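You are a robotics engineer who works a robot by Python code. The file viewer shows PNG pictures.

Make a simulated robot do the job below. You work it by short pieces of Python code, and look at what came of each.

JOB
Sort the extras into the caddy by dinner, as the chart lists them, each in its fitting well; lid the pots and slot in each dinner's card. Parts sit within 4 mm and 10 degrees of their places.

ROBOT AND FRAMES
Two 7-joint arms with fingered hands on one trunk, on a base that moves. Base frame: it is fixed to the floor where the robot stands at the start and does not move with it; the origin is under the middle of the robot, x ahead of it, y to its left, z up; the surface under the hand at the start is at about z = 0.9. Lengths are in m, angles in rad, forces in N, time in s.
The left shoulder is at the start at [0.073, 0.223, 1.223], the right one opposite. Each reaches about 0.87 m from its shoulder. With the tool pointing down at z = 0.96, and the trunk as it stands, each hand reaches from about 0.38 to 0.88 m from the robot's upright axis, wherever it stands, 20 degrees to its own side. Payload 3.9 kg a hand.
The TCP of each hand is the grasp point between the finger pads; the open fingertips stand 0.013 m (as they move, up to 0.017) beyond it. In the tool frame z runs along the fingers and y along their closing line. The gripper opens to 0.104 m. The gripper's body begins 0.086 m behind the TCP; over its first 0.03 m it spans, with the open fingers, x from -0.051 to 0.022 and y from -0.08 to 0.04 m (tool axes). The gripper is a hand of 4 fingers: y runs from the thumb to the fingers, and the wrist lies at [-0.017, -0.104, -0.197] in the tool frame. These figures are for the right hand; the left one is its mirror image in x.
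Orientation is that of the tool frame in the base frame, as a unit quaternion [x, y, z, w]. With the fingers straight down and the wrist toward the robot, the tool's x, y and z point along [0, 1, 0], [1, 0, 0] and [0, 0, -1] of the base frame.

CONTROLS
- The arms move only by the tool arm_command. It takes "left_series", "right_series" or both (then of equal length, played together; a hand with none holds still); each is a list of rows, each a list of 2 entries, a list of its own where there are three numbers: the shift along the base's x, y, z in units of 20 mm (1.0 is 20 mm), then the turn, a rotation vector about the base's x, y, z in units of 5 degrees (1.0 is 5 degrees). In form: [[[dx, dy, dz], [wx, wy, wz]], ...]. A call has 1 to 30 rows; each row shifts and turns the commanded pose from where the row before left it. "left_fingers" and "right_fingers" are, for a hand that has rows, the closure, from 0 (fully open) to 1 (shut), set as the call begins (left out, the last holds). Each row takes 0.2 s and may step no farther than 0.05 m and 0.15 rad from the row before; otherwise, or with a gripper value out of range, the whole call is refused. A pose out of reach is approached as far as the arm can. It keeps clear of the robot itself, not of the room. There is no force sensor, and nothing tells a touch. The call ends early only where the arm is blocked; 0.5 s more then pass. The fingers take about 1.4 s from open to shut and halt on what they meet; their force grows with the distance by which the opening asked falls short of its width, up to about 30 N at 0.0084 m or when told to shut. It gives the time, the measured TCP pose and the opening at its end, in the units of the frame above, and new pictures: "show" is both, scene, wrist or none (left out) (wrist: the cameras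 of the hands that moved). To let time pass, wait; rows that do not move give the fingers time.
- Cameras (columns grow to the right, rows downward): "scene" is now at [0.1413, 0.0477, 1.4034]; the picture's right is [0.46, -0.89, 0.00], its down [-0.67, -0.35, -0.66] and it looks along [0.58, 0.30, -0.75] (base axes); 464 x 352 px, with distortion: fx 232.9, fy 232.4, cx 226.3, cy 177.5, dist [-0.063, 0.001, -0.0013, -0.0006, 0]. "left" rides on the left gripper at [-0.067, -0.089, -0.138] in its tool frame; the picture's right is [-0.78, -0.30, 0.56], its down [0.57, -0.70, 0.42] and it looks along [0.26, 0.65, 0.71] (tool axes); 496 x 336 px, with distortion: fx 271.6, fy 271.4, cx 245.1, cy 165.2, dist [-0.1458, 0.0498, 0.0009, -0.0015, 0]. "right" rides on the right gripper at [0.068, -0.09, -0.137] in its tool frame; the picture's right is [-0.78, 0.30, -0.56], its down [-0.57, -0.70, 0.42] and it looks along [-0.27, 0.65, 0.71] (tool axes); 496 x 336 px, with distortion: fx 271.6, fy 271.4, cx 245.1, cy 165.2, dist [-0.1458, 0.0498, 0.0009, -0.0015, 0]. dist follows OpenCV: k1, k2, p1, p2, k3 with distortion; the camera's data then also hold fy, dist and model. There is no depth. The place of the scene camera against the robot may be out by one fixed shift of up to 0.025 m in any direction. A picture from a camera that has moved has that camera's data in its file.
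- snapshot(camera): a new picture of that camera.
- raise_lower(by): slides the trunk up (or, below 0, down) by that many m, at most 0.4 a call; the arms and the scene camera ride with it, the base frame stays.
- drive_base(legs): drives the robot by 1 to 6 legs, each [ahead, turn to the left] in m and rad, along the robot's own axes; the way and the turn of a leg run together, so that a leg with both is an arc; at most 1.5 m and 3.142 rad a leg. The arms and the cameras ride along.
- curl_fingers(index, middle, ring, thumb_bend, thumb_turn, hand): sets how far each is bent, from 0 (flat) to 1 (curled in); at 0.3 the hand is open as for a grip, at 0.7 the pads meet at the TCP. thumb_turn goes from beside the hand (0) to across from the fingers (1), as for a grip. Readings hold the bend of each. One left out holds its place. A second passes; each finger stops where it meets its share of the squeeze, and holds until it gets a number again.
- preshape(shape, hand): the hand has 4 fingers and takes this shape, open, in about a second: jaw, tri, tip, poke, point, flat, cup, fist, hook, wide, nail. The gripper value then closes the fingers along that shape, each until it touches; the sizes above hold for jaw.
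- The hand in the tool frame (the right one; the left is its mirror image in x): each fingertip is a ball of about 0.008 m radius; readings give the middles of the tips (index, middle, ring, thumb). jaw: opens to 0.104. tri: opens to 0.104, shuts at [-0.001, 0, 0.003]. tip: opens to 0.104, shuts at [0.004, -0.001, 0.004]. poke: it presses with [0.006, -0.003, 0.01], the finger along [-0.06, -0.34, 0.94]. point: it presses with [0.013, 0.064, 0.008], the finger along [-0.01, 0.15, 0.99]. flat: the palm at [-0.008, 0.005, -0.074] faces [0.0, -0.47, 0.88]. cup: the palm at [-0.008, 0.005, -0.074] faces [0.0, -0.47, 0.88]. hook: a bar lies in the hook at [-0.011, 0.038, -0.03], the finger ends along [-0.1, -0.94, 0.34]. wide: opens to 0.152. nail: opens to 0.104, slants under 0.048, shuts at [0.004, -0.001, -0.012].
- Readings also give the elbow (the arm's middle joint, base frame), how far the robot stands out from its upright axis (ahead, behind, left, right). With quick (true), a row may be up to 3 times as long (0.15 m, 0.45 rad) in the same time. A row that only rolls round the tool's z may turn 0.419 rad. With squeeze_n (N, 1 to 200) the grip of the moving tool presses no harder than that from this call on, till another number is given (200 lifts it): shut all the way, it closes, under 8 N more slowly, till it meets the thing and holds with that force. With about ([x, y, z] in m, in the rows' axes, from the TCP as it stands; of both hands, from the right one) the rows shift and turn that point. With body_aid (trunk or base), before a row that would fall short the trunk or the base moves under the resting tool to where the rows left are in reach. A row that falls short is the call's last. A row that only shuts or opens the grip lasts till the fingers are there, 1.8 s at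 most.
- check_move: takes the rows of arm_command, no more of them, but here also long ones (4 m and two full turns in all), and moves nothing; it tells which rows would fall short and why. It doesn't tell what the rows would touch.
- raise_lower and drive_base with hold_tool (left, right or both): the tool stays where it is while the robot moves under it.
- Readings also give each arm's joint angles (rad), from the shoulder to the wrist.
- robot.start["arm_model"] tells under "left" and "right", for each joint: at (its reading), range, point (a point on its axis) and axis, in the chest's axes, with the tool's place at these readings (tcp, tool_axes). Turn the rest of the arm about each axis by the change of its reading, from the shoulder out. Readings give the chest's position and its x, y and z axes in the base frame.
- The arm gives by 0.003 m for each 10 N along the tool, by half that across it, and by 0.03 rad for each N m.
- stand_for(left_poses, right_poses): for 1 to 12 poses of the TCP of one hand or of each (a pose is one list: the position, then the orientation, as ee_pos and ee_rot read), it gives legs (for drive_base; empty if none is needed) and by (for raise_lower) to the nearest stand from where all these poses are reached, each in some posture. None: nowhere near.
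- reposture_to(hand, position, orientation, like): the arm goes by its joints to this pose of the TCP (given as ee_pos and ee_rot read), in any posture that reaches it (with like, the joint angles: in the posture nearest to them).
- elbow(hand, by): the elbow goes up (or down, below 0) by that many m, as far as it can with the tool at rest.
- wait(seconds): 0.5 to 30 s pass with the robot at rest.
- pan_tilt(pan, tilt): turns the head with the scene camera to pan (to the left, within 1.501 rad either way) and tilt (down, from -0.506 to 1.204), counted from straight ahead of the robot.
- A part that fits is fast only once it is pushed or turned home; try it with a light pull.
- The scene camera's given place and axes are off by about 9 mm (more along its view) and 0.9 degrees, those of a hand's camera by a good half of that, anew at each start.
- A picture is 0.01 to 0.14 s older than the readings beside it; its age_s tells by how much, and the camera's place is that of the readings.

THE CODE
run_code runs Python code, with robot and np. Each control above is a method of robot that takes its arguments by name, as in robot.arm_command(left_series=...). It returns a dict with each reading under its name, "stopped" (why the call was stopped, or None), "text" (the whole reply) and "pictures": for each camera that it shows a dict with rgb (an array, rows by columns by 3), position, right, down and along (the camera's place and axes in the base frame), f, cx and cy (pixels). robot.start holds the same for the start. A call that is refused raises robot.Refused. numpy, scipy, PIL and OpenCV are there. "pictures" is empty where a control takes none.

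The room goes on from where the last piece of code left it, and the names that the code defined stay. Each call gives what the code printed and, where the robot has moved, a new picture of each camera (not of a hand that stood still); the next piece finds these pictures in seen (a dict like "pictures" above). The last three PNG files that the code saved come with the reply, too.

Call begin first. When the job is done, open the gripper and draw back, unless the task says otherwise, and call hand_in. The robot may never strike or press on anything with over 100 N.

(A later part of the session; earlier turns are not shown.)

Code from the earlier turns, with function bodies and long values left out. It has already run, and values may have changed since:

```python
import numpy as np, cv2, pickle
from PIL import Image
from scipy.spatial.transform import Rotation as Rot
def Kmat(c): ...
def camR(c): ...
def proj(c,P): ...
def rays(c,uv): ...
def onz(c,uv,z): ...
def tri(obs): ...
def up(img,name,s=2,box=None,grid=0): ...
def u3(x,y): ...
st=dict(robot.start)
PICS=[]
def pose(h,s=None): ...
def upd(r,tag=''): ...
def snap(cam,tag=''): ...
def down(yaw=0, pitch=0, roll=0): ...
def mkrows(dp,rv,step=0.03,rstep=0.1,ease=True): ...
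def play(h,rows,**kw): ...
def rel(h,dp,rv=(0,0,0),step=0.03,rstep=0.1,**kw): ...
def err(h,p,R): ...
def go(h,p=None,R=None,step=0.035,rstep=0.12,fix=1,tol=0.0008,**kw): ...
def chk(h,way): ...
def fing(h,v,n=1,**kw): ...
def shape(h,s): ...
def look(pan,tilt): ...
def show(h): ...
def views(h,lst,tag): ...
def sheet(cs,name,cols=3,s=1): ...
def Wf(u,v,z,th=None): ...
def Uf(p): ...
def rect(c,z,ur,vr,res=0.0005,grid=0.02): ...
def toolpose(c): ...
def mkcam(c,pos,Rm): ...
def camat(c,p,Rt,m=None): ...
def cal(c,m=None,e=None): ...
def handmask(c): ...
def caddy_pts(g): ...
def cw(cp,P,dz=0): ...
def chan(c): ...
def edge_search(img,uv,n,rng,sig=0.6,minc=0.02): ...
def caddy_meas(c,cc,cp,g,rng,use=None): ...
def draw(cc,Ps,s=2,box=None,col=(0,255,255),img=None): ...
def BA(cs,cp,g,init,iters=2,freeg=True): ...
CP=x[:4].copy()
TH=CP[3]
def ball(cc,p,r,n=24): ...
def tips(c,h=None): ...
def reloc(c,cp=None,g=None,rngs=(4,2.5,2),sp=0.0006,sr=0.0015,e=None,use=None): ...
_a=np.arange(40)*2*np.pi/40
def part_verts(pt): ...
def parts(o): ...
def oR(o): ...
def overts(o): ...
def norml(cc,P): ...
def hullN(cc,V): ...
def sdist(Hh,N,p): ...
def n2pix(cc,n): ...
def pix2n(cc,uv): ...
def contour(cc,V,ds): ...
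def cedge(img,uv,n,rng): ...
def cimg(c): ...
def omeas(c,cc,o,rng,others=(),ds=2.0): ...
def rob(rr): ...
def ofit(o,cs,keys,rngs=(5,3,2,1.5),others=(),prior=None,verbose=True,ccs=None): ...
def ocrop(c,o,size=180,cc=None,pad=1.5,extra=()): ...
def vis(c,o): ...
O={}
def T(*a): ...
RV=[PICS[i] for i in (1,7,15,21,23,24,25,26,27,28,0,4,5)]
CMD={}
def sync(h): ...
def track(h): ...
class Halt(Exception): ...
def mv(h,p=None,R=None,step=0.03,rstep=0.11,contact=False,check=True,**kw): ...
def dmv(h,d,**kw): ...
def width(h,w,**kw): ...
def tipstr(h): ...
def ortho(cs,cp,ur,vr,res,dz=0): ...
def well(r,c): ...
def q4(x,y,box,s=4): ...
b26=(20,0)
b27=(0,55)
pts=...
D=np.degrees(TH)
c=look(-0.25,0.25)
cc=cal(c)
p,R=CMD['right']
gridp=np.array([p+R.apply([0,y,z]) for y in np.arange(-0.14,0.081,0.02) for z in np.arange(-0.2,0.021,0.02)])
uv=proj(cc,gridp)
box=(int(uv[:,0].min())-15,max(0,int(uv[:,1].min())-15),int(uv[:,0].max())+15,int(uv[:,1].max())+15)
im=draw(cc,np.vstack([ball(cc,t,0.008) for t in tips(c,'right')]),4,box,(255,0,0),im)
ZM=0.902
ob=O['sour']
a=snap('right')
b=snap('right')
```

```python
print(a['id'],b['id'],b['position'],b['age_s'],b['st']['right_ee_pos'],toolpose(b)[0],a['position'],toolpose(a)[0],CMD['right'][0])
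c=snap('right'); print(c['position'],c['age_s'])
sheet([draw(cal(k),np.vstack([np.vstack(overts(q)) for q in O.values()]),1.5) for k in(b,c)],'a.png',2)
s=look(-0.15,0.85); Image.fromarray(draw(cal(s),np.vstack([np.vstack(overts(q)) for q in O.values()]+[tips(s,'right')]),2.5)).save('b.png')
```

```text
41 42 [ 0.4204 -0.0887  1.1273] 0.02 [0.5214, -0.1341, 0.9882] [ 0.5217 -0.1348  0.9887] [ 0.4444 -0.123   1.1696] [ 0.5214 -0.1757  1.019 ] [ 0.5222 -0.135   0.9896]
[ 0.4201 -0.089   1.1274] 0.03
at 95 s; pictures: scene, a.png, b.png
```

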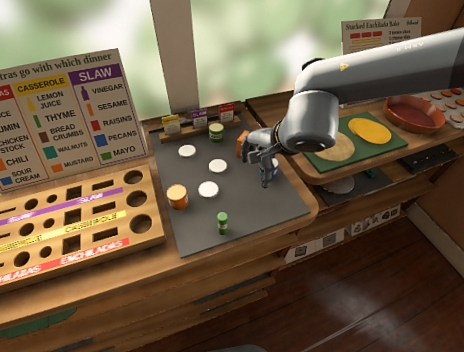

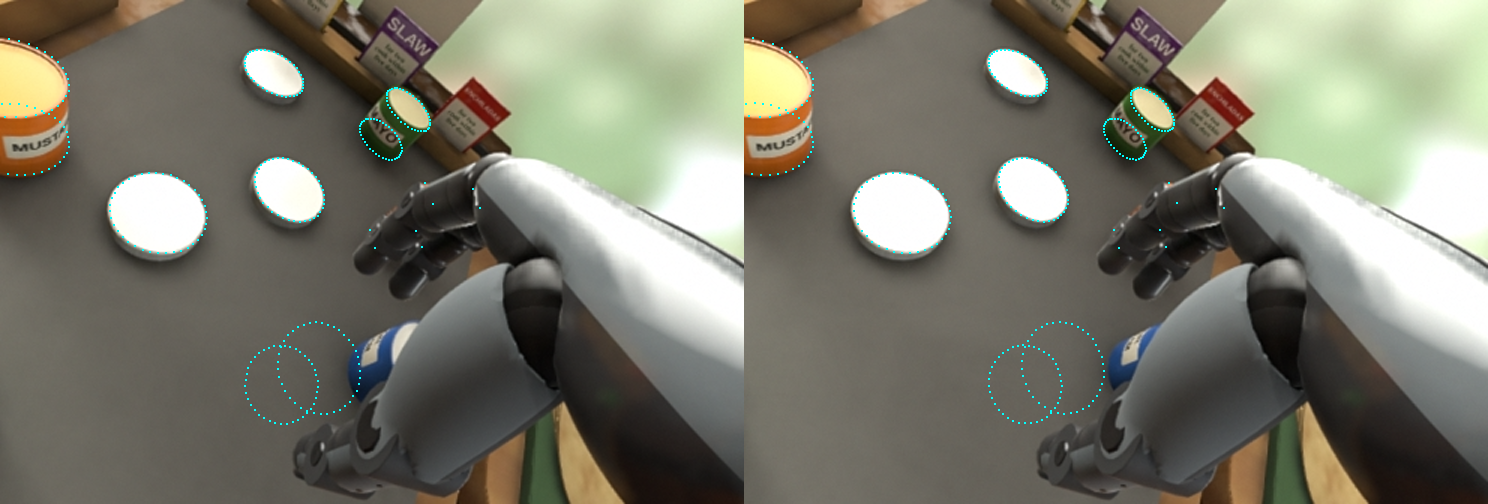

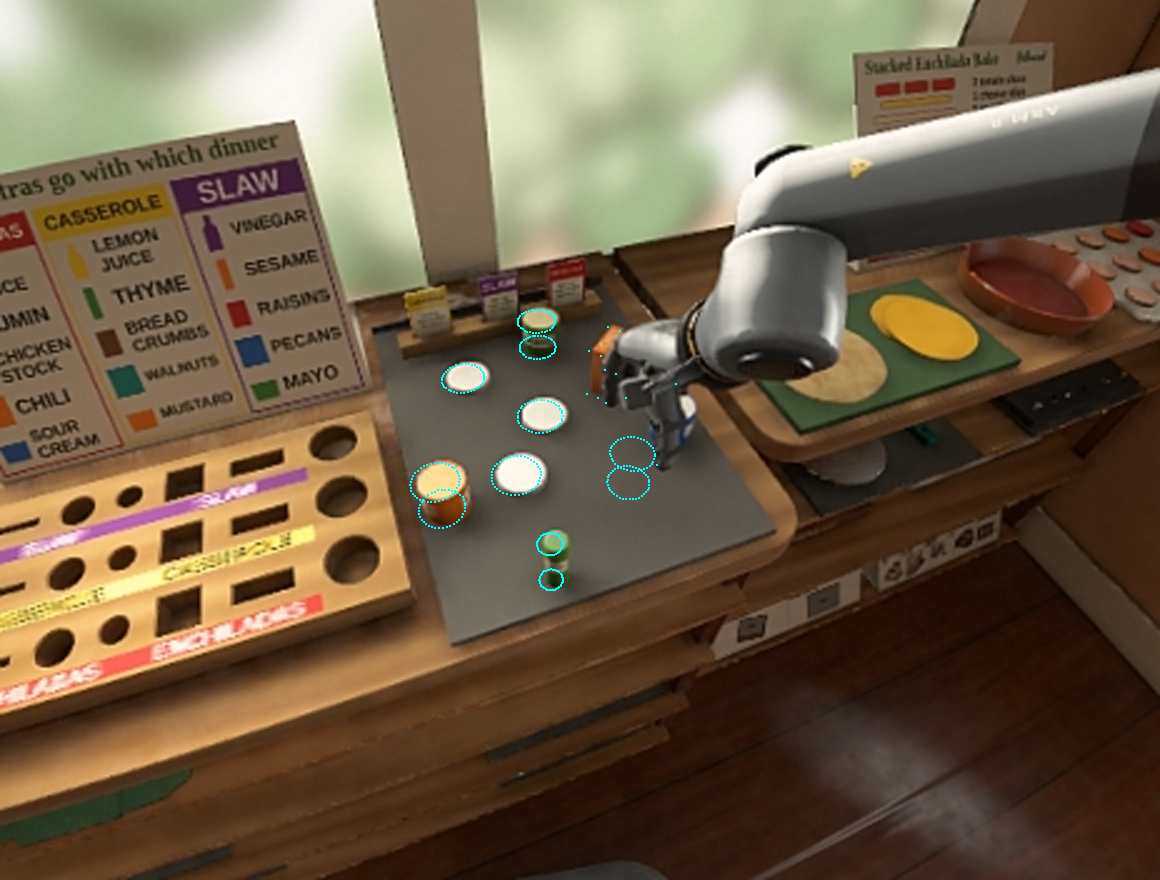

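```python
dmv('right',(0,0,0.06))
mv('right',(0.54,-0.25,1.05),down(D,-10)); a=snap('right')
mv('right',(0.50,-0.27,1.05),down(D-10,0)); b=snap('right'); show('right')
sheet([draw(cal(k),np.vstack([np.vstack(overts(q)) for q in O.values()]),1.5) for k in(a,b)],'a.png',2)
```

```text
right [ 0.4989 -0.2697  1.0504] [ 0.696  0.718  0.001 -0.001] w 0.0713 q [2.059, 1.824, -2.107, 2.117, -1.742, 0.82, -2.414] elb [0.1281, -0.4857, 1.3368]
at 98 s; pictures: scene, right, a.png
```

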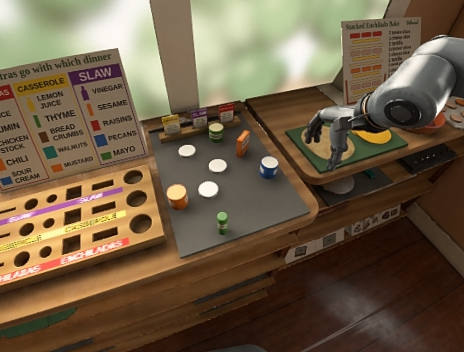

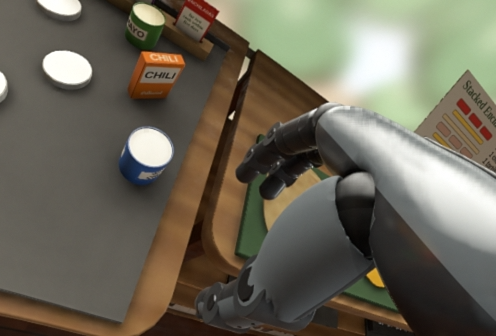

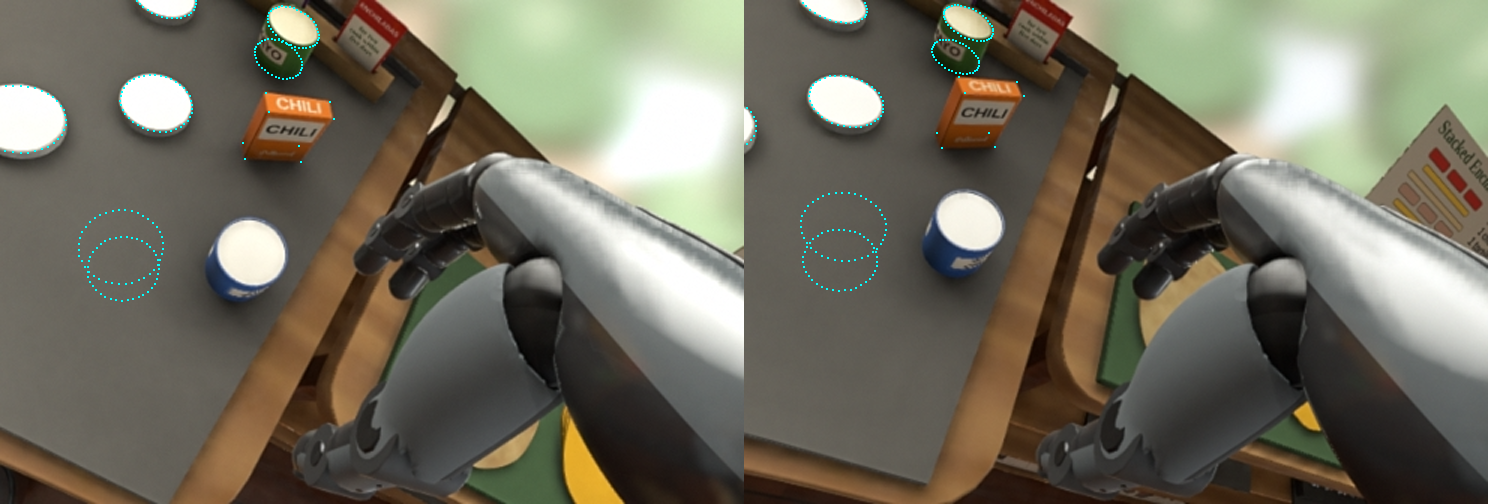

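```python
p,e=tri([(cal(a),np.array((250/1.5,247/1.5))),(cal(b),np.array(((968-744)/1.5,221/1.5)))]); print(p,e)
ob.update(x=p[0],y=p[1],h=0.049,d=0.045); ofit(ob,[a,b],['x','y']); print(Uf([ob['x'],ob['y'],0]))
def overlay(c,obs=None,s=1.5,box=None):
    cc=cal(c); im=up(c,None,s,box)
    for q in (O.values() if obs is None else obs):
        for V in overts(q):
            if ((V-cc['position'])@camR(cc))[:,2].min()>0.02:
                n=contour(cc,V,5/s)[0]; im=draw(cc,cc['position']+np.c_[n,np.ones(len(n))]@camR(cc).T,s,box,img=im)
    return im
mv('right',(ob['x'],ob['y'],1.03),down(D-10)); mv('right',(ob['x'],ob['y'],0.985)); upd(robot.wait(seconds=1.0)); c=snap('right'); show('right')
sheet([overlay(b),overlay(c)],'a.png',2)
```

```text
[ 0.5839 -0.1859  0.936 ] [0.8, 0.8]
sour x=575.5(0.1) y=-188.8(0.1) n [85, 76] med 0.73
[ 0.5245 -0.3028  0.    ]
right [ 0.5769 -0.1884  0.9838] [ 0.695  0.719  0.    -0.001] w 0.0713 q [1.946, 1.272, -2.119, 1.845, -1.843, 0.663, -2.033] elb [0.2673, -0.4163, 1.3606]
at 102 s; pictures: scene, right, a.png
```

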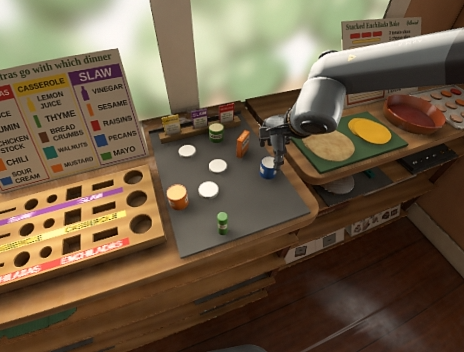

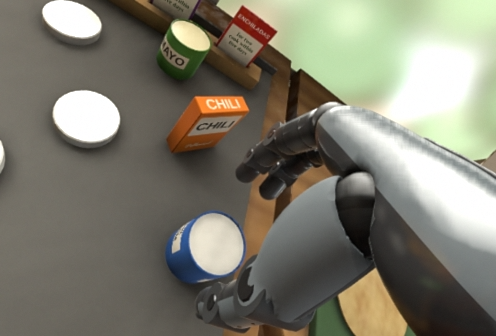

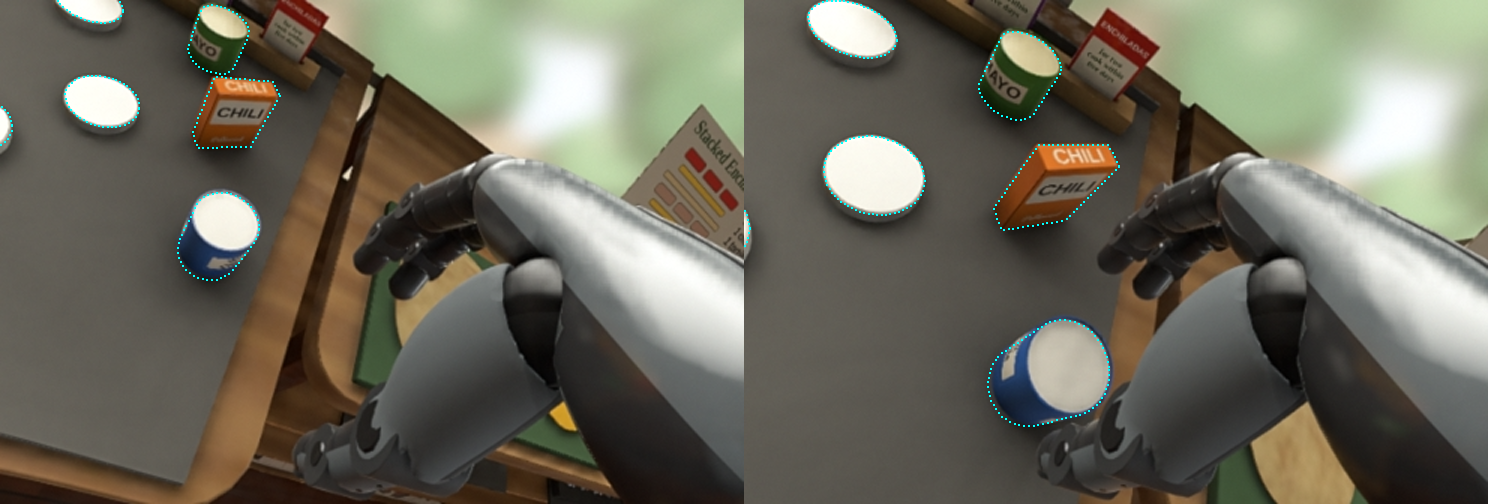

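```python
src6=r'''
_cedge=cedge
def objchan(c,col):
    im=c['rgb'].astype(np.float32)/255
    if col=='white': return im.min(2)
    v=np.array(col,float); v-=v.mean(); v/=np.linalg.norm(v)
    return (im@v)/np.sqrt(im.mean(2)+0.05)*0.6
def capsule_mask(c,pad=2):
    h=c['cam']; m=np.ones(c['rgb'].shape[:2],np.uint8); sx=1 if h=='right' else -1
    cc=camat(c,np.zeros(3),Rot.identity()); ft=np.array(c['st'][h+'_fingertips'])
    base=np.array([(312,112),(323,99),(348,100),(500,180),(500,340),(300,340),(262,326),(236,300),(240,258),(272,208),(300,185),(320,170)])
    if h=='left': base=np.array([(182,112),(168,95),(140,97),(-5,175),(-5,340),(180,300),(215,290),(250,268),(246,232),(222,200),(200,178),(178,160)])
    cv2.fillPoly(m,[base],0)
    def seg(a,b,r0,r1):
        for t in np.linspace(0,1,12):
            p=a+(b-a)*t; q=(p-cc['position'])@camR(cc); uv=proj(cc,p)[0]
            cv2.circle(m,(int(round(uv[0])),int(round(uv[1]))),int(round((r0+(r1-r0)*t)*cc['f']/np.linalg.norm(q)+pad)),0,-1)
    for k,x0 in((0,0.012),(1,-0.011)):
        t=ft[k]
        if t[2]<-0.025: continue
        mcp=np.array([sx*x0,0.035,-0.078]); pip=np.array([t[0],0.045+0.3*t[1],-0.04]); dip=np.array([t[0],t[1]+0.012,t[2]-0.016])
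        seg(t,dip,0.0085,0.009);seg(dip,pip,0.009,0.0105);seg(pip,mcp,0.0105,0.012)
    t=ft[3]; ip=np.array([0,-0.022+0.55*t[1],-0.022]); seg(t,ip,0.0095,0.012); seg(ip,np.array([0,-0.04+0.15*t[1],-0.055]),0.012,0.014)
    return m
def handmask(c):
    if 'hm' in c: return c['hm']
    m=np.ones(c['rgb'].shape[:2],np.uint8) if c['cam']=='scene' else capsule_mask(c)
    if 'mask' in c: m=m&c['mask']
    m[:3]=0;m[-3:]=0;m[:,:3]=0;m[:,-3:]=0
    c['hm']=m
    return m
def omeas(c,cc,o,rng,others=(),ds=2.0):
    Vs=overts(o); out=[]; m=handmask(c); H,W_=m.shape
    q=(Vs[0]-cc['position'])@camR(cc)
    if q[:,2].min()<0.02: return [np.zeros((0,2)) for V in Vs]
    for j,V in enumerate(Vs):
        p,N=contour(cc,V,ds); uv=n2pix(cc,p); n=n2pix(cc,p+1e-4*N)-uv; n/=np.linalg.norm(n,axis=1)[:,None]
        ok=(np.linalg.norm(p,axis=1)<1.45)&(uv[:,0]>0)&(uv[:,0]<W_-1)&(uv[:,1]>0)&(uv[:,1]<H-1)
        ok[ok]=m[uv[ok,1].astype(int),uv[ok,0].astype(int)]>0
        col=o.get('col')
        if o['kind']=='bottle' and j==0: ok&=sdist(*hullN(cc,np.vstack([V[40:],Vs[1]])),p)>1.0/cc['f']
        if o['kind']=='bottle' and j==1: ok&=sdist(*hullN(cc,V[:40]),p)>1.0/cc['f']; col='white'
        if 'zmin' in o: ok&=sdist(*hullN(cc,V[:len(V)//2]),p)>1.5/cc['f']
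        dme=np.linalg.norm(V.mean(0)[:2]-cc['position'][:2])
        for b in others:
            if b is o or b.get('name')==o.get('name'): continue
            for Vb in overts(b):
                if ((Vb-cc['position'])@camR(cc))[:,2].min()>0.02 and np.linalg.norm(Vb.mean(0)[:2]-cc['position'][:2])<dme: ok&=sdist(*hullN(cc,Vb),p)>2/cc['f']
        if ok.sum()==0: out.append(np.zeros((0,2))); continue
        if col is None: s,k=cedge(cimg(c),uv[ok],n[ok],rng)
        else: s,k,_=edge_search(-objchan(c,col),uv[ok],n[ok],rng,minc=0.012)
        w=(uv[ok]+s[:,None]*n[ok])[k]
        out.append(pix2n(cc,w) if len(w) else np.zeros((0,2)))
    return out
def overlay(c,obs=None,s=1.5,box=None,cc=None):
    cc=cal(c) if cc is None else cc; im=up(c,None,s,box)
    for q in (O.values() if obs is None else obs):
        for V in overts(q):
            if ((V-cc['position'])@camR(cc))[:,2].min()>0.02:
                n=contour(cc,V,5/s)[0]; im=draw(cc,cc['position']+np.c_[n,np.ones(len(n))]@camR(cc).T,s,box,img=im)
    return im
'''
open('lib6.py','w').write(src6); exec(src6)
BLUE=(.1,.3,.8);GREEN=(.2,.6,.15);ORANGE=(.9,.45,.1);RED=(.8,.1,.1);YELLOW=(.9,.75,.1);PURPLE=(.5,.15,.65);TEAL=(.05,.6,.55);BROWN=(.45,.25,.12)
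O['sour']['col']=BLUE;O['mayo']['col']=GREEN;O['thyme']['col']=GREEN;O['mustard']['col']=ORANGE;O['chili']['col']=ORANGE
RV2=RV+[PICS[i] for i in(41,42)]+[a,b,c]; RVH=[k for k in RV2 if k['cam']!='scene']
ofit(ob,[a,b,c],['x','y','z','h','d'])
for k in('mayo','mustard','chili'):
    q=O[k]; ofit(q,[k for k in RVH if vis(k,q)>0.6],['x','y','z','h']+(['d'] if q['kind']=='cyl' else ['lx','ly','yaw']),others=O.values())
im=c['rgb'].copy(); im[handmask(c)==0,1]//=2; l=PICS[33]; im2=l['rgb'].copy(); im2[handmask(l)==0,1]//=2
sheet([ocrop(k,ob,330) for k in(a,b,c)]+[im,im2],'a.png',3)
```

```text
sour x=576.3(0.1) y=-189.1(0.1) z=910.2(0.5) h=42.9(0.5) d=47.4(0.1) n [86, 84, 102] med 0.49
mayo x=747.7(0.2) y=-67.2(0.1) z=909.2(0.2) h=44.4(0.2) d=47.5(0.1) n [42, 43, 51, 58, 73, 47, 73, 71, 57, 58, 89] med 0.65
mustard x=512.9(0.1) y=58.2(0.1) z=912.3(0.3) h=41.1(0.4) d=47.4(0.1) n [66, 72, 59, 77, 85, 86] med 0.38
chili x=669.7(0.1) y=-135.7(0.0) z=907.0(0.2) h=67.0(0.2) lx=16.1(0.1) ly=49.2(0.1) yaw=52.3(0.2) n [53, 76, 81, 74, 64, 73, 93, 93, 115] med 0.50
at 102 s; pictures: a.png
```

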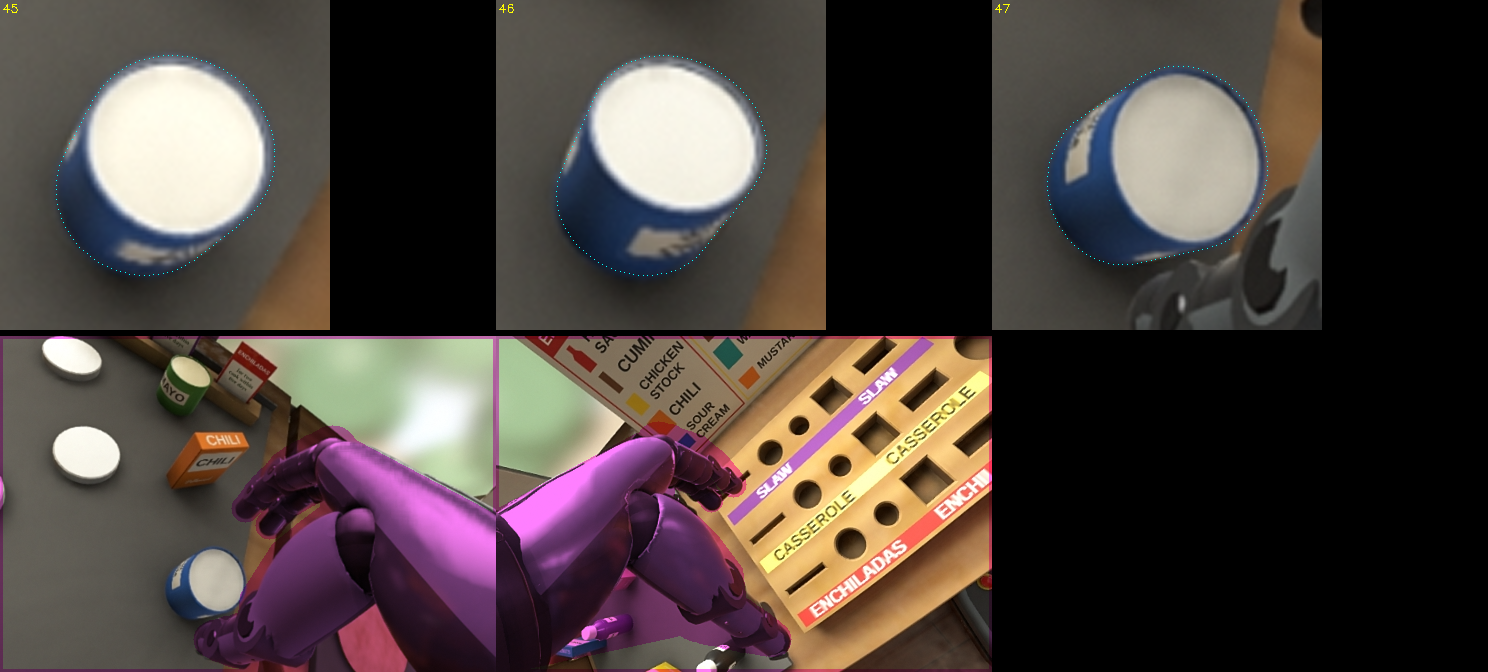

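```python
ZM=0.906
for k in('sour','mayo','mustard'): O[k].update(z=0.9095,h=0.0435,d=0.0473)
width('right',0.064)
p,R=CMD['right']; tgt=np.array([ob['x'],ob['y'],0.947])+R.apply([0,-0.0008,0])
print(mv('right',tgt+[0,0,0.02],step=0.015)); print(mv('right',tgt,step=0.01)); a=snap('right')
print(fing('right',1.0,squeeze_n=10),tipstr('right'),(pose('right')[0]-tgt)*1e3); b=snap('right')
print(dmv('right',(0,0,0.05),step=0.012)); c=snap('right'); print(st['right_width'],tipstr('right'))
sheet([overlay(k,[ob],2.5,(140,130,340,336)) for k in(a,b,c)],'a.png',3)
```

```text
[ 1.5647 -0.9532 -0.7003]
[ 0.9647 -0.0532 -0.4003]
0.0396 [[9, 26, 4], [-10, 26, 4], [-30, -7, -56], [0, -30, 3]] [ 0.9647 -0.3532 -0.4003]
[ 0.6489 -0.7468 -0.1522]
0.0369 [[9, 26, 4], [-10, 26, 4], [-30, -4, -64], [0, -30, 3]]
at 108 s; pictures: scene, right, a.png
```

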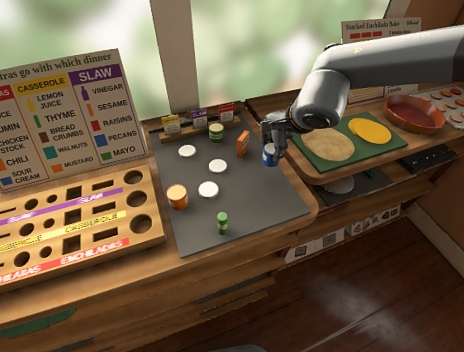

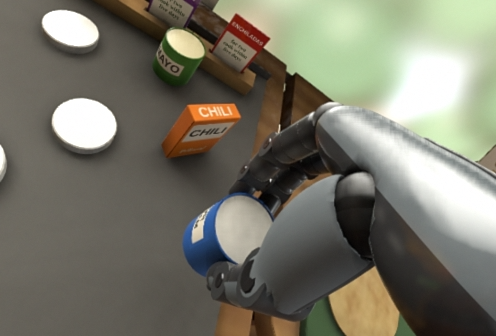

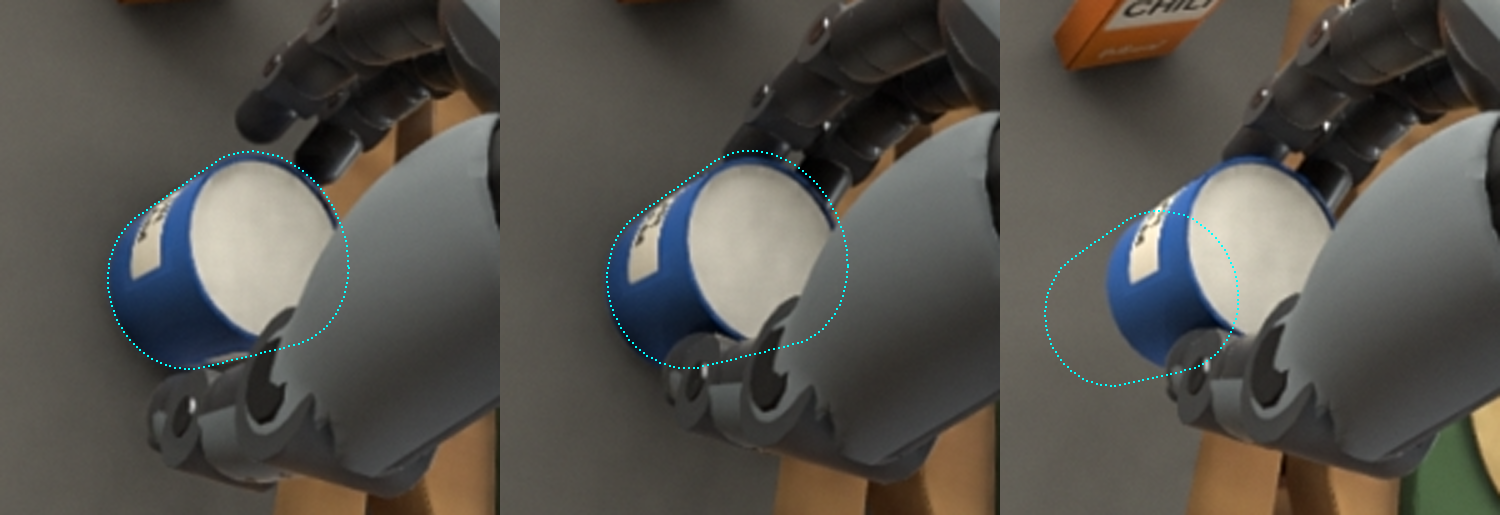

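```python
src7=r'''
def setpose(o,p,R):
    a=R.apply([0,0,1.]); ax=np.cross([0,0,1.],a); n=np.linalg.norm(ax); rv=ax/max(n,1e-9)*np.arctan2(n,a[2])
    yaw=(Rot.from_rotvec(rv).inv()*R).as_rotvec()[2]; piv=np.array([0,0,o.get('piv',0)])
    q=p+R.apply(piv)-piv
    o.update(x=q[0],y=q[1],z=q[2],rx=rv[0],ry=rv[1],yaw=yaw); return o
def getpose(o):
    R=oR(o); piv=np.array([0,0,o.get('piv',0)]); return np.array([o['x'],o['y'],o['z']])+piv-R.apply(piv),R
HELD={}
def attach(h,o,tp):
    p,R=tp; o['piv']=float(p[2]-0.004-o['z']); po,Ro=getpose(o)
    HELD[h]=dict(o=o,p=R.inv().apply(po-p),R=R.inv()*Ro)
def heldat(h,tp):
    H=HELD[h]; p,R=tp; return setpose(H['o'],p+R.apply(H['p']),R*H['R'])
def ctool(c):
    p,R=c.setdefault('tp',toolpose(c)); e=c.get('e',np.zeros(6)); return p+e[:3],Rot.from_rotvec(e[3:])*R
def inhand(c,rngs=(4,2.5,1.5),sz=0.0005,st_=0.03,verbose=True):
    h=c['cam']; tp=ctool(c); o=heldat(h,tp); H=HELD[h]
    keys=['x','y','z','rx','ry']+(['yaw'] if o['kind']=='box' else [])
    ofit(o,[c],keys,rngs,prior=dict(x=0.001,y=0.001,z=sz/3,rx=st_/2,ry=st_/2,yaw=0.04),verbose=False)
    po,Ro=getpose(o); p,R=tp; H['p']=R.inv().apply(po-p); H['R']=R.inv()*Ro
    if verbose: print(' inhand',o['name'],'bottom',H['p']*1e3,'grip',R.inv().apply(po+Ro.apply([0,0,o['piv']])-p)*1e3,'axis deg',np.degrees(H['R'].apply([0,0,1.])[:2]).round(1),'xdir deg %.1f'%np.degrees(np.arctan2(*H['R'].apply([1.,0,0])[:2])))
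    return o
def objmask(c,obs,pad=4):
    cc=cal(c); m=np.ones(c['rgb'].shape[:2],np.uint8)
    for o in obs:
        V=np.vstack(overts(o))
        if ((V-cc['position'])@camR(cc))[:,2].min()<0.02: continue
        n=contour(cc,V,3)[0]; n=n[np.linalg.norm(n,axis=1)<1.6]
        if len(n)<3: continue
        P=np.round(n2pix(cc,n)).astype(np.int32); cv2.fillPoly(m,[P],0); cv2.polylines(m,[P],True,0,2*pad+1)
    return m
def relocm(c,**kw):
    c.pop('hm',None); c['mask']=objmask(c,O.values()); r=reloc(c,**kw); c.pop('mask'); c.pop('hm',None); return r
def wellpts(r,k):
    w=well(r,k); sz={'carton':('box',.037,.037),'box':('box',.0195,.0515),'slot':('box',.006,.0515),'pot':('cyl',.049),'bottle':('cyl',.033),'jar':('cyl',.025)}[k]
    if sz[0]=='cyl': P=np.c_[np.cos(_a),np.sin(_a)]*sz[1]/2
    else:
        t=np.linspace(-.5,.5,11); P=np.vstack([np.c_[t,t*0+s] for s in(-.5,.5)]+[np.c_[t*0+s,t] for s in(-.5,.5)])*sz[1:]
    return cw(np.r_[w,CP[3]],P,-0.002)
def tool_for(h,pb,yaw=None,tyaw=None,level=1.0):
    # tool pose that puts the held thing's bottom at pb, upright; yaw = thing's yaw (boxes) or tyaw = tool yaw in deg
    H=HELD[h]; R=down(np.degrees(TH) if tyaw is None else tyaw); a=(R*H['R']).apply([0,0,1.]); ax=np.cross(a,[0,0,1.])
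    R=Rot.from_rotvec(ax*level)*R
    if yaw is not None:
        xd=(R*H['R']).apply([1.,0,0]); per=H['o'].get('sym',np.pi); d=(yaw-np.arctan2(xd[1],xd[0])+per/2)%per-per/2
        R=Rot.from_rotvec([0,0,d])*R
    return np.array(pb)-R.apply(H['p']),R
HB={'right':(130,130,330,336),'left':(160,120,360,326)}
def align(h,r,k,fit=True,name=None):
    c=snap(h); heldat(h,ctool(c)); rl=relocm(c,sp=0.001,sr=0.002)
    o=inhand(c) if fit else heldat(h,ctool(c))
    po,Ro=getpose(o); w=well(r,k); d=w-po
    print(' reloc',None if rl is None else (rl[0],round(rl[1],2),rl[2].round(1)),'well-bottom',d*1e3,'tilt',np.degrees([o['rx'],o['ry']]).round(1),'yaw-TH %.1f'%np.degrees(o['yaw']-TH))
    im=overlay(c,[o],2.5,HB[h]); im=draw(cal(c),wellpts(r,k),2.5,HB[h],(255,0,255),im)
    return d,im,c
'''
open('lib7.py','w').write(src7); exec(src7)
ofit(ob,[a],['x','y']); attach('right',ob,ctool(a)); print(HELD['right']['p'])
inhand(b); inhand(c); i0=overlay(c,[ob],2.5,HB['right'])
dmv('right',(0,0,0.05))
w=well('ench','pot'); p,R=tool_for('right',w+[0,0,0.012],tyaw=D,level=0)
mv('right',[p[0],p[1],1.045],R); mv('right',p,step=0.02)
d,i1,c=align('right','ench','pot'); sheet([i0,i1],'a.png',2)
```

```text
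sour x=576.3(0.1) y=-189.7(0.1) n [63] med 0.23
[-0.0006  0.0004  0.0363]
 inhand sour bottom [-0.2823 -0.7742 36.3573] grip [-0.3998 -0.7718  4.016 ] axis deg [-0.2  0. ] xdir deg -2.0
 inhand sour bottom [-0.4423 -0.3285 36.3602] grip [-0.4204 -0.4276  4.0188] axis deg [ 0.  -0.2] xdir deg -2.0
 inhand sour bottom [-0.3012 -0.3564 36.3813] grip [-0.5473 -0.504   4.041 ] axis deg [-0.4 -0.3] xdir deg -2.0
 reloc (182, 0.35, array([-0. ,  0.5,  0.2,  0. ,  1.1,  3.1])) well-bottom [ -0.1315  -1.439  -10.3438] tilt [ 0.7 -0.3] yaw-TH -2.0
at 113 s; pictures: scene, right, a.png
```

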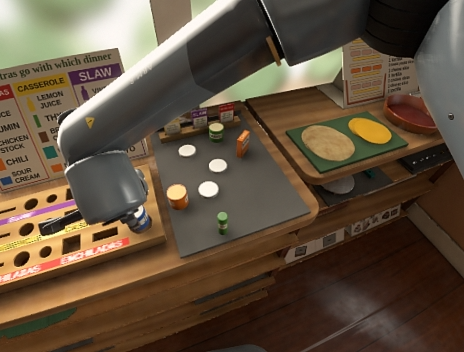

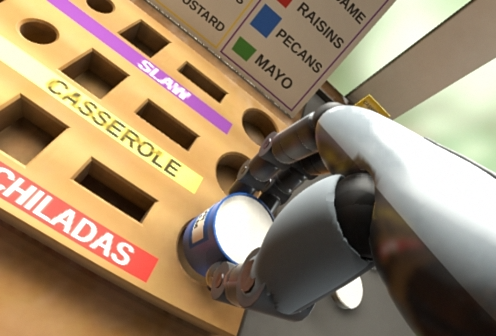

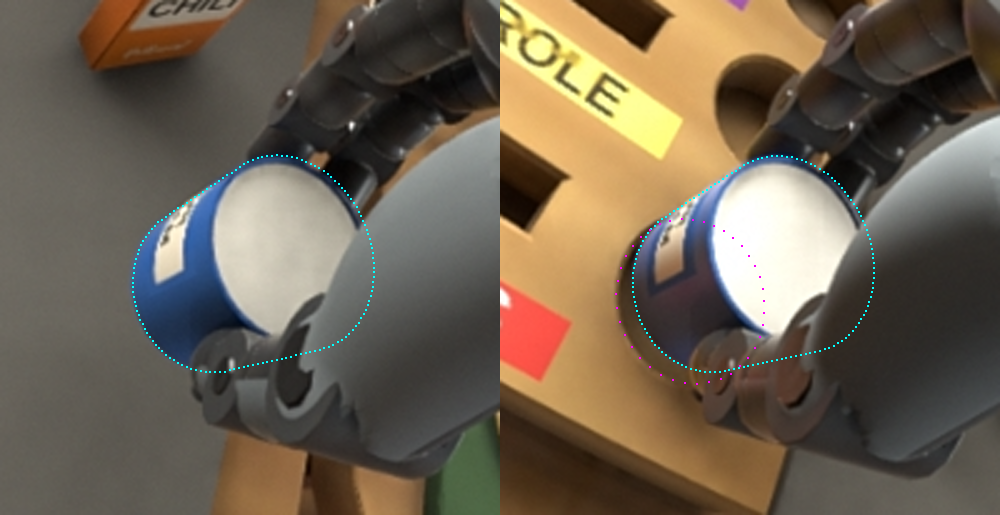

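```python
print(dmv('right',(d[0],d[1],-0.004),step=0.004))
print(dmv('right',(0,0,-0.012),step=0.004,contact=True)); d,i0,c=align('right','ench','pot')
if abs(d[2]-0.0057)<0.002:
    z=CMD['right'][0][2]; print(dmv('right',(0,0,0.950-z),step=0.005,contact=True)); d,i1,c=align('right','ench','pot'); print(CMD['right'][0],tipstr('right'))
sheet([i0,i1],'a.png',2)
```

```text
[0.9737 0.7225 0.8323]
[0.9568 0.3358 0.5324]
 inhand sour bottom [-0.2844  0.2025 36.3631] grip [-0.825   0.0167  4.0267] axis deg [-1.  -0.3] xdir deg -2.0
 reloc (165, 0.35, array([ 0. , -0.5, -0. ,  0.6,  1.5,  0.6])) well-bottom [-1.132   0.3159  3.9162] tilt [ 1.3 -0.3] yaw-TH -2.0
[0.8568 0.3358 1.    ]
 inhand sour bottom [-0.3879  0.1834 36.3682] grip [-0.6402  0.1358  4.0277] axis deg [-0.4 -0.1] xdir deg -2.0
 reloc (147, 0.34, array([-0.1, -0.2, -0.9, -0.9,  1.5,  0.6])) well-bottom [-0.9792  0.8311 21.8702] tilt [ 0.8 -0.2] yaw-TH -2.0
[0.4504 0.1416 0.95  ] [[9, 26, 4], [-11, 24, 4], [-30, -4, -64], [0, -30, 3]]
at 117 s; pictures: scene, right, a.png
```

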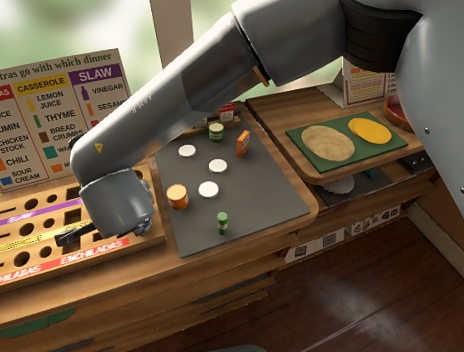

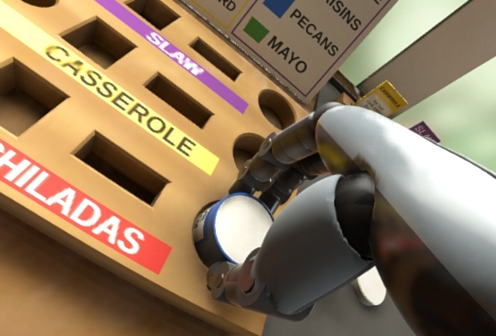

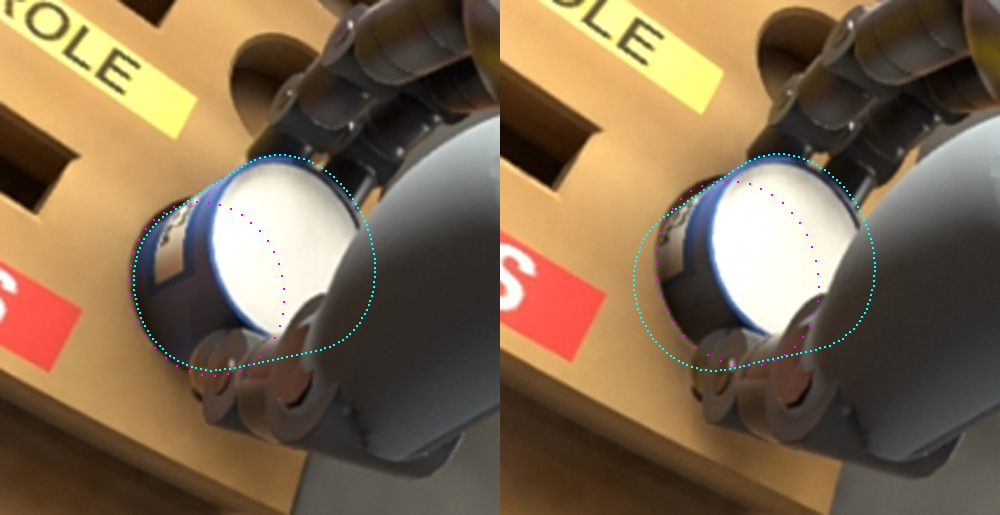

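```python
print(dmv('right',(0,0,-0.002),contact=True)); width('right',0.056); print(st['right_width'])
HELD.pop('right'); a=snap('right')
dmv('right',(0,0,0.04),step=0.012); 
w=well('ench','pot'); ob.update(x=w[0],y=w[1],z=0.9095,rx=0,ry=0,zmin=0.935)
mv('right',w+[0.0,-0.045,0.085],down(D,-5)); b=snap('right'); print(relocm(b))
mv('right',w+[-0.03,-0.07,0.085],down(D+5,8)); c=snap('right'); print(relocm(c))
# white filling disc: compare with its height on the mat
def disc(cs,x,y,z,d,col='white',keys=('x','y','z','d'),**kw):
    q=dict(name='disc',kind='cyl',x=x,y=y,z=z,d=d,h=1e-5,col=col); return ofit(q,cs,list(keys),**kw)
disc([PICS[i] for i in(45,46,47)],0.5763,-0.1895,0.951,0.043)
q=disc([b,c],w[0],w[1],0.951,0.043); print(w)
sheet([overlay(k,[q],1) for k in(a,b,c)],'a.png',3)
```

```text
[-0.4432  0.2358  1.8   ]
0.0594
(173, 0.3204183186536631, array([ 0.4632,  0.1108,  0.8653, -0.0828, -0.1109,  1.0333]))
(199, 0.31265519818552523, array([-0.3617, -0.1669,  0.8187,  0.4234, -0.2265,  0.8163]))
disc x=576.0(0.1) y=-189.0(0.1) z=952.1(0.3) d=43.5(0.1) n [72, 67, 92] med 0.42
disc x=449.5(0.2) y=142.3(0.1) z=955.1(0.3) d=43.8(0.1) n [90, 76] med 0.22
[0.4502 0.1422 0.9349]
at 122 s; pictures: scene, right, a.png
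```

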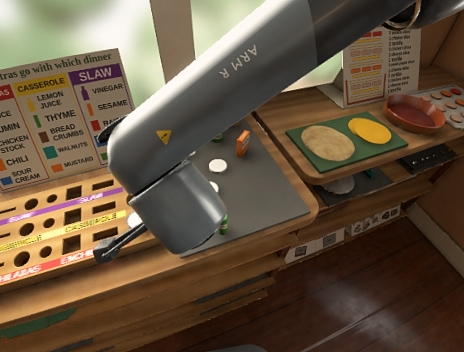

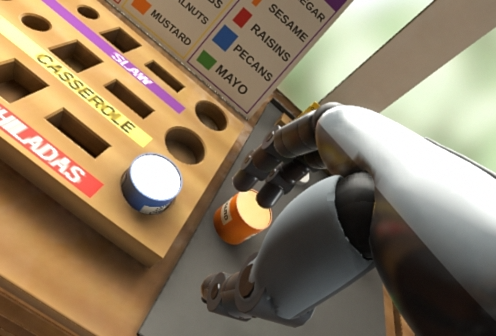

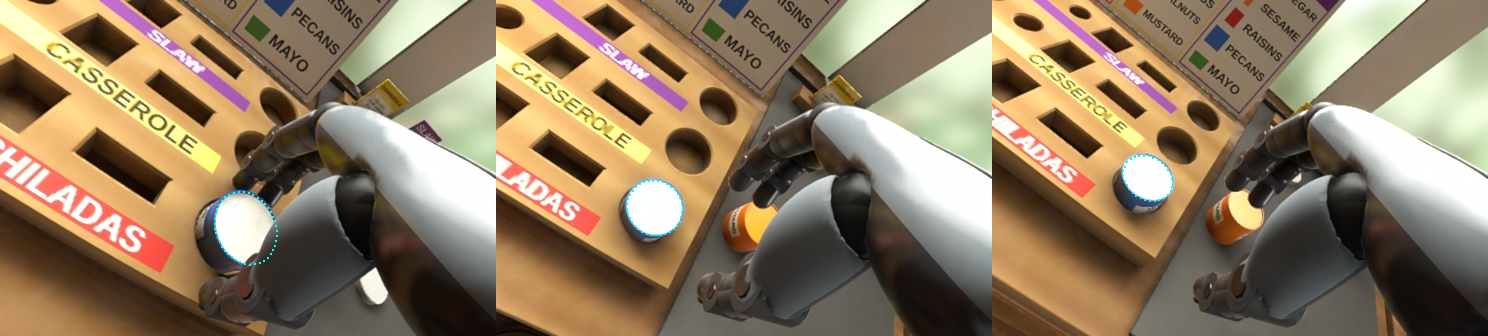

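```python
src8=r'''
LIFT=0.003
def npts(c,o,rng=2):
    return sum(len(m) for m in omeas(c,cal(c),o,rng,O.values()))
def refit(c,o,tol=0.003,keys=None):
    q=dict(o); keys=keys or ['x','y']+(['yaw'] if o['kind']=='box' else [])
    ofit(q,[c],keys,(4,2.5,1.5),others=O.values(),prior=dict(x=0.002,y=0.002,yaw=0.05))
    dd=np.hypot(q['x']-o['x'],q['y']-o['y']); n=npts(c,q,1.5)
    if dd>tol or n<25: raise Halt('thing not where expected: shift %.1f mm, n %d'%(dd*1e3,n))
    return q
def pick(h,nm,R,zg,wopen,sq=10,off=(0,0,0),hover=0.04,zsafe=1.06,lift=None):
    o=O[nm]; ims=[]; globals()['IMS']=ims
    width(h,wopen)
    p0=CMD[h][0]
    if p0[2]<zsafe-0.003: mv(h,[p0[0],p0[1],zsafe])
    tg=lambda o:np.array([o['x'],o['y'],zg])+R.apply(off)
    t=tg(o); mv(h,[t[0],t[1],max(zsafe,zg+hover)],R); mv(h,t+[0,0,hover],step=0.02)
    c=snap(h); ims.append(overlay(c,[o],2,HB[h])); q=refit(c,o)
    # aim relative to where the hand truly is
    e=ctool(c)[0]-CMD[h][0]; o.update(x=(o['x']+q['x'])/2,y=(o['y']+q['y'])/2,yaw=(o.get('yaw',0)+q.get('yaw',0))/2)
    t=tg(o)-np.r_[e[:2]*0.4,0]
    mv(h,t+[0,0,hover*0.55],step=0.012); print(' down',mv(h,t,step=0.01))
    a=snap(h); ims.append(overlay(a,[o],2,HB[h])); q=refit(a,o); o.update(q); attach(h,o,ctool(a)); print(' before close',HELD[h]['p']*1e3)
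    fing(h,1.0,squeeze_n=sq); print(' closed',st[h+'_width'],tipstr(h))
    dmv(h,(0,0,0.012),step=0.006); mv(h,np.r_[CMD[h][0][:2],lift or zg+0.05],step=0.015)
    c=snap(h); inhand(c); print(' lifted',st[h+'_width'],tipstr(h),'n',npts(c,o,1.5)); ims.append(overlay(c,[o],2,HB[h]))
    o['zpick']=q['z']
    return ims
def carry(h,r,k,tyaw=None,zb=1.0,gap=0.010,level=0.0):
    o=HELD[h]['o']; w=well(r,k); dz=o['zpick']-ZM
    p,R=tool_for(h,w+[0,0,gap+dz],yaw=TH if o['kind']=='box' else None,tyaw=tyaw,level=level)
    zt=zb+dz+(p[2]-(w[2]+gap+dz)); p0=CMD[h][0]
    if p0[2]<zt: mv(h,[p0[0],p0[1],zt])
    mv(h,[p[0],p[1],zt],R); mv(h,p,step=0.018)
    d,im,c=align(h,r,k); IMS.append(cv2.resize(im,None,fx=.8,fy=.8,interpolation=cv2.INTER_AREA)); return d
def insert(h,r,k,d,wrel,extra=0.0005,up_=0.06):
    o=HELD[h]['o']; w=well(r,k); dz=o['zpick']-ZM
    def yawfix():
        if o['kind']!='box': return CMD[h][1]
        per=o.get('sym',np.pi); return Rot.from_rotvec([0,0,(TH-o['yaw']+per/2)%per-per/2])*CMD[h][1]
    if np.hypot(*d[:2])>0.006: raise Halt('far off')
    mv(h,CMD[h][0]+[d[0],d[1],d[2]+dz+0.004],yawfix(),step=0.005)
    d,im,c=align(h,r,k)
    if np.hypot(*d[:2])>0.0025: IMS.append(im); raise Halt('off')
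    z0=HELD[h]['p'].copy(); zf=CMD[h][0][2]+d[2]+(o['zpick']+LIFT+extra-w[2])
    e=dmv(h,(d[0]*.7,d[1]*.7,-0.002),contact=True); e=dmv(h,(0,0,d[2]+dz+0.002-0.007),step=0.003,contact=True)
    o['zmin']=w[2]; d,im,c=align(h,r,k); IMS.append(cv2.resize(im,None,fx=.8,fy=.8,interpolation=cv2.INTER_AREA)); print(' entered',e)
    if e[2]>0.0028*1e3 or np.hypot(o['rx'],o['ry'])>0.09 or abs(d[2]+dz-0.007)>0.003: raise Halt('jam?')
    e=mv(h,np.r_[CMD[h][0][:2],zf],step=0.005,contact=True); d,im,c=align(h,r,k,fit=False); IMS.append(cv2.resize(im,None,fx=.8,fy=.8,interpolation=cv2.INTER_AREA)); print(' seated',e,CMD[h][0])
    if e[2]>3: raise Halt('jam at bottom?')
    release(h,r,k,wrel,up_)
def release(h,r,k,wrel,up_=0.06):
    o=HELD[h]['o']; w=well(r,k)
    width(h,wrel); HELD.pop(h); o.update(x=w[0],y=w[1],z=o['zpick']+LIFT,rx=0,ry=0,zmin=w[2],placed=(r,k))
    if o['kind']=='box': o['yaw']=TH
    dmv(h,(0,0,0.012),step=0.006); dmv(h,(0,0,up_-0.012),step=0.018)
    c=snap(h); relocm(c); IMS.append(overlay(c,[o],2,HB[h]))
'''
open('lib8.py','w').write(src8); exec(src8)
ob.update(z=0.9125,placed=('ench','pot'))
try:
    pick('right','mustard',down(D),0.947,0.064,off=(0,-0.0005,0))
    d=carry('right','cass','pot',D)
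finally: sheet(IMS,'a.png',4)
```

```text
mustard x=513.5(0.1) y=57.0(0.1) n [108] med 0.53
 down [-0.6847  0.3707 -0.1   ]
mustard x=513.0(0.1) y=56.9(0.1) n [81] med 0.20
 before close [-0.7639  1.1907 37.5821]
 closed 0.0399 [[9, 27, 4], [-11, 26, 4], [-30, -6, -54], [0, -30, 3]]
 inhand mustard bottom [-0.7019  0.1751 37.5892] grip [-0.7848  0.1395  4.0034] axis deg [-0.1 -0.1] xdir deg -12.2
 lifted 0.0373 [[9, 27, 5], [-11, 26, 4], [-30, -4, -64], [-1, -28, 3]] n 51
 inhand mustard bottom [ 0.5066  0.0679 37.5815] grip [-0.5088 -0.1725  4.0118] axis deg [-1.7 -0.4] xdir deg -12.2
 reloc (124, 0.34, array([-0.4,  0.7,  0.3, -0.2,  1.6,  0.4])) well-bottom [  0.1343  -0.5331 -14.0606] tilt [ 1.8 -0. ] yaw-TH -12.4
at 137 s; pictures: scene, right, a.png
```

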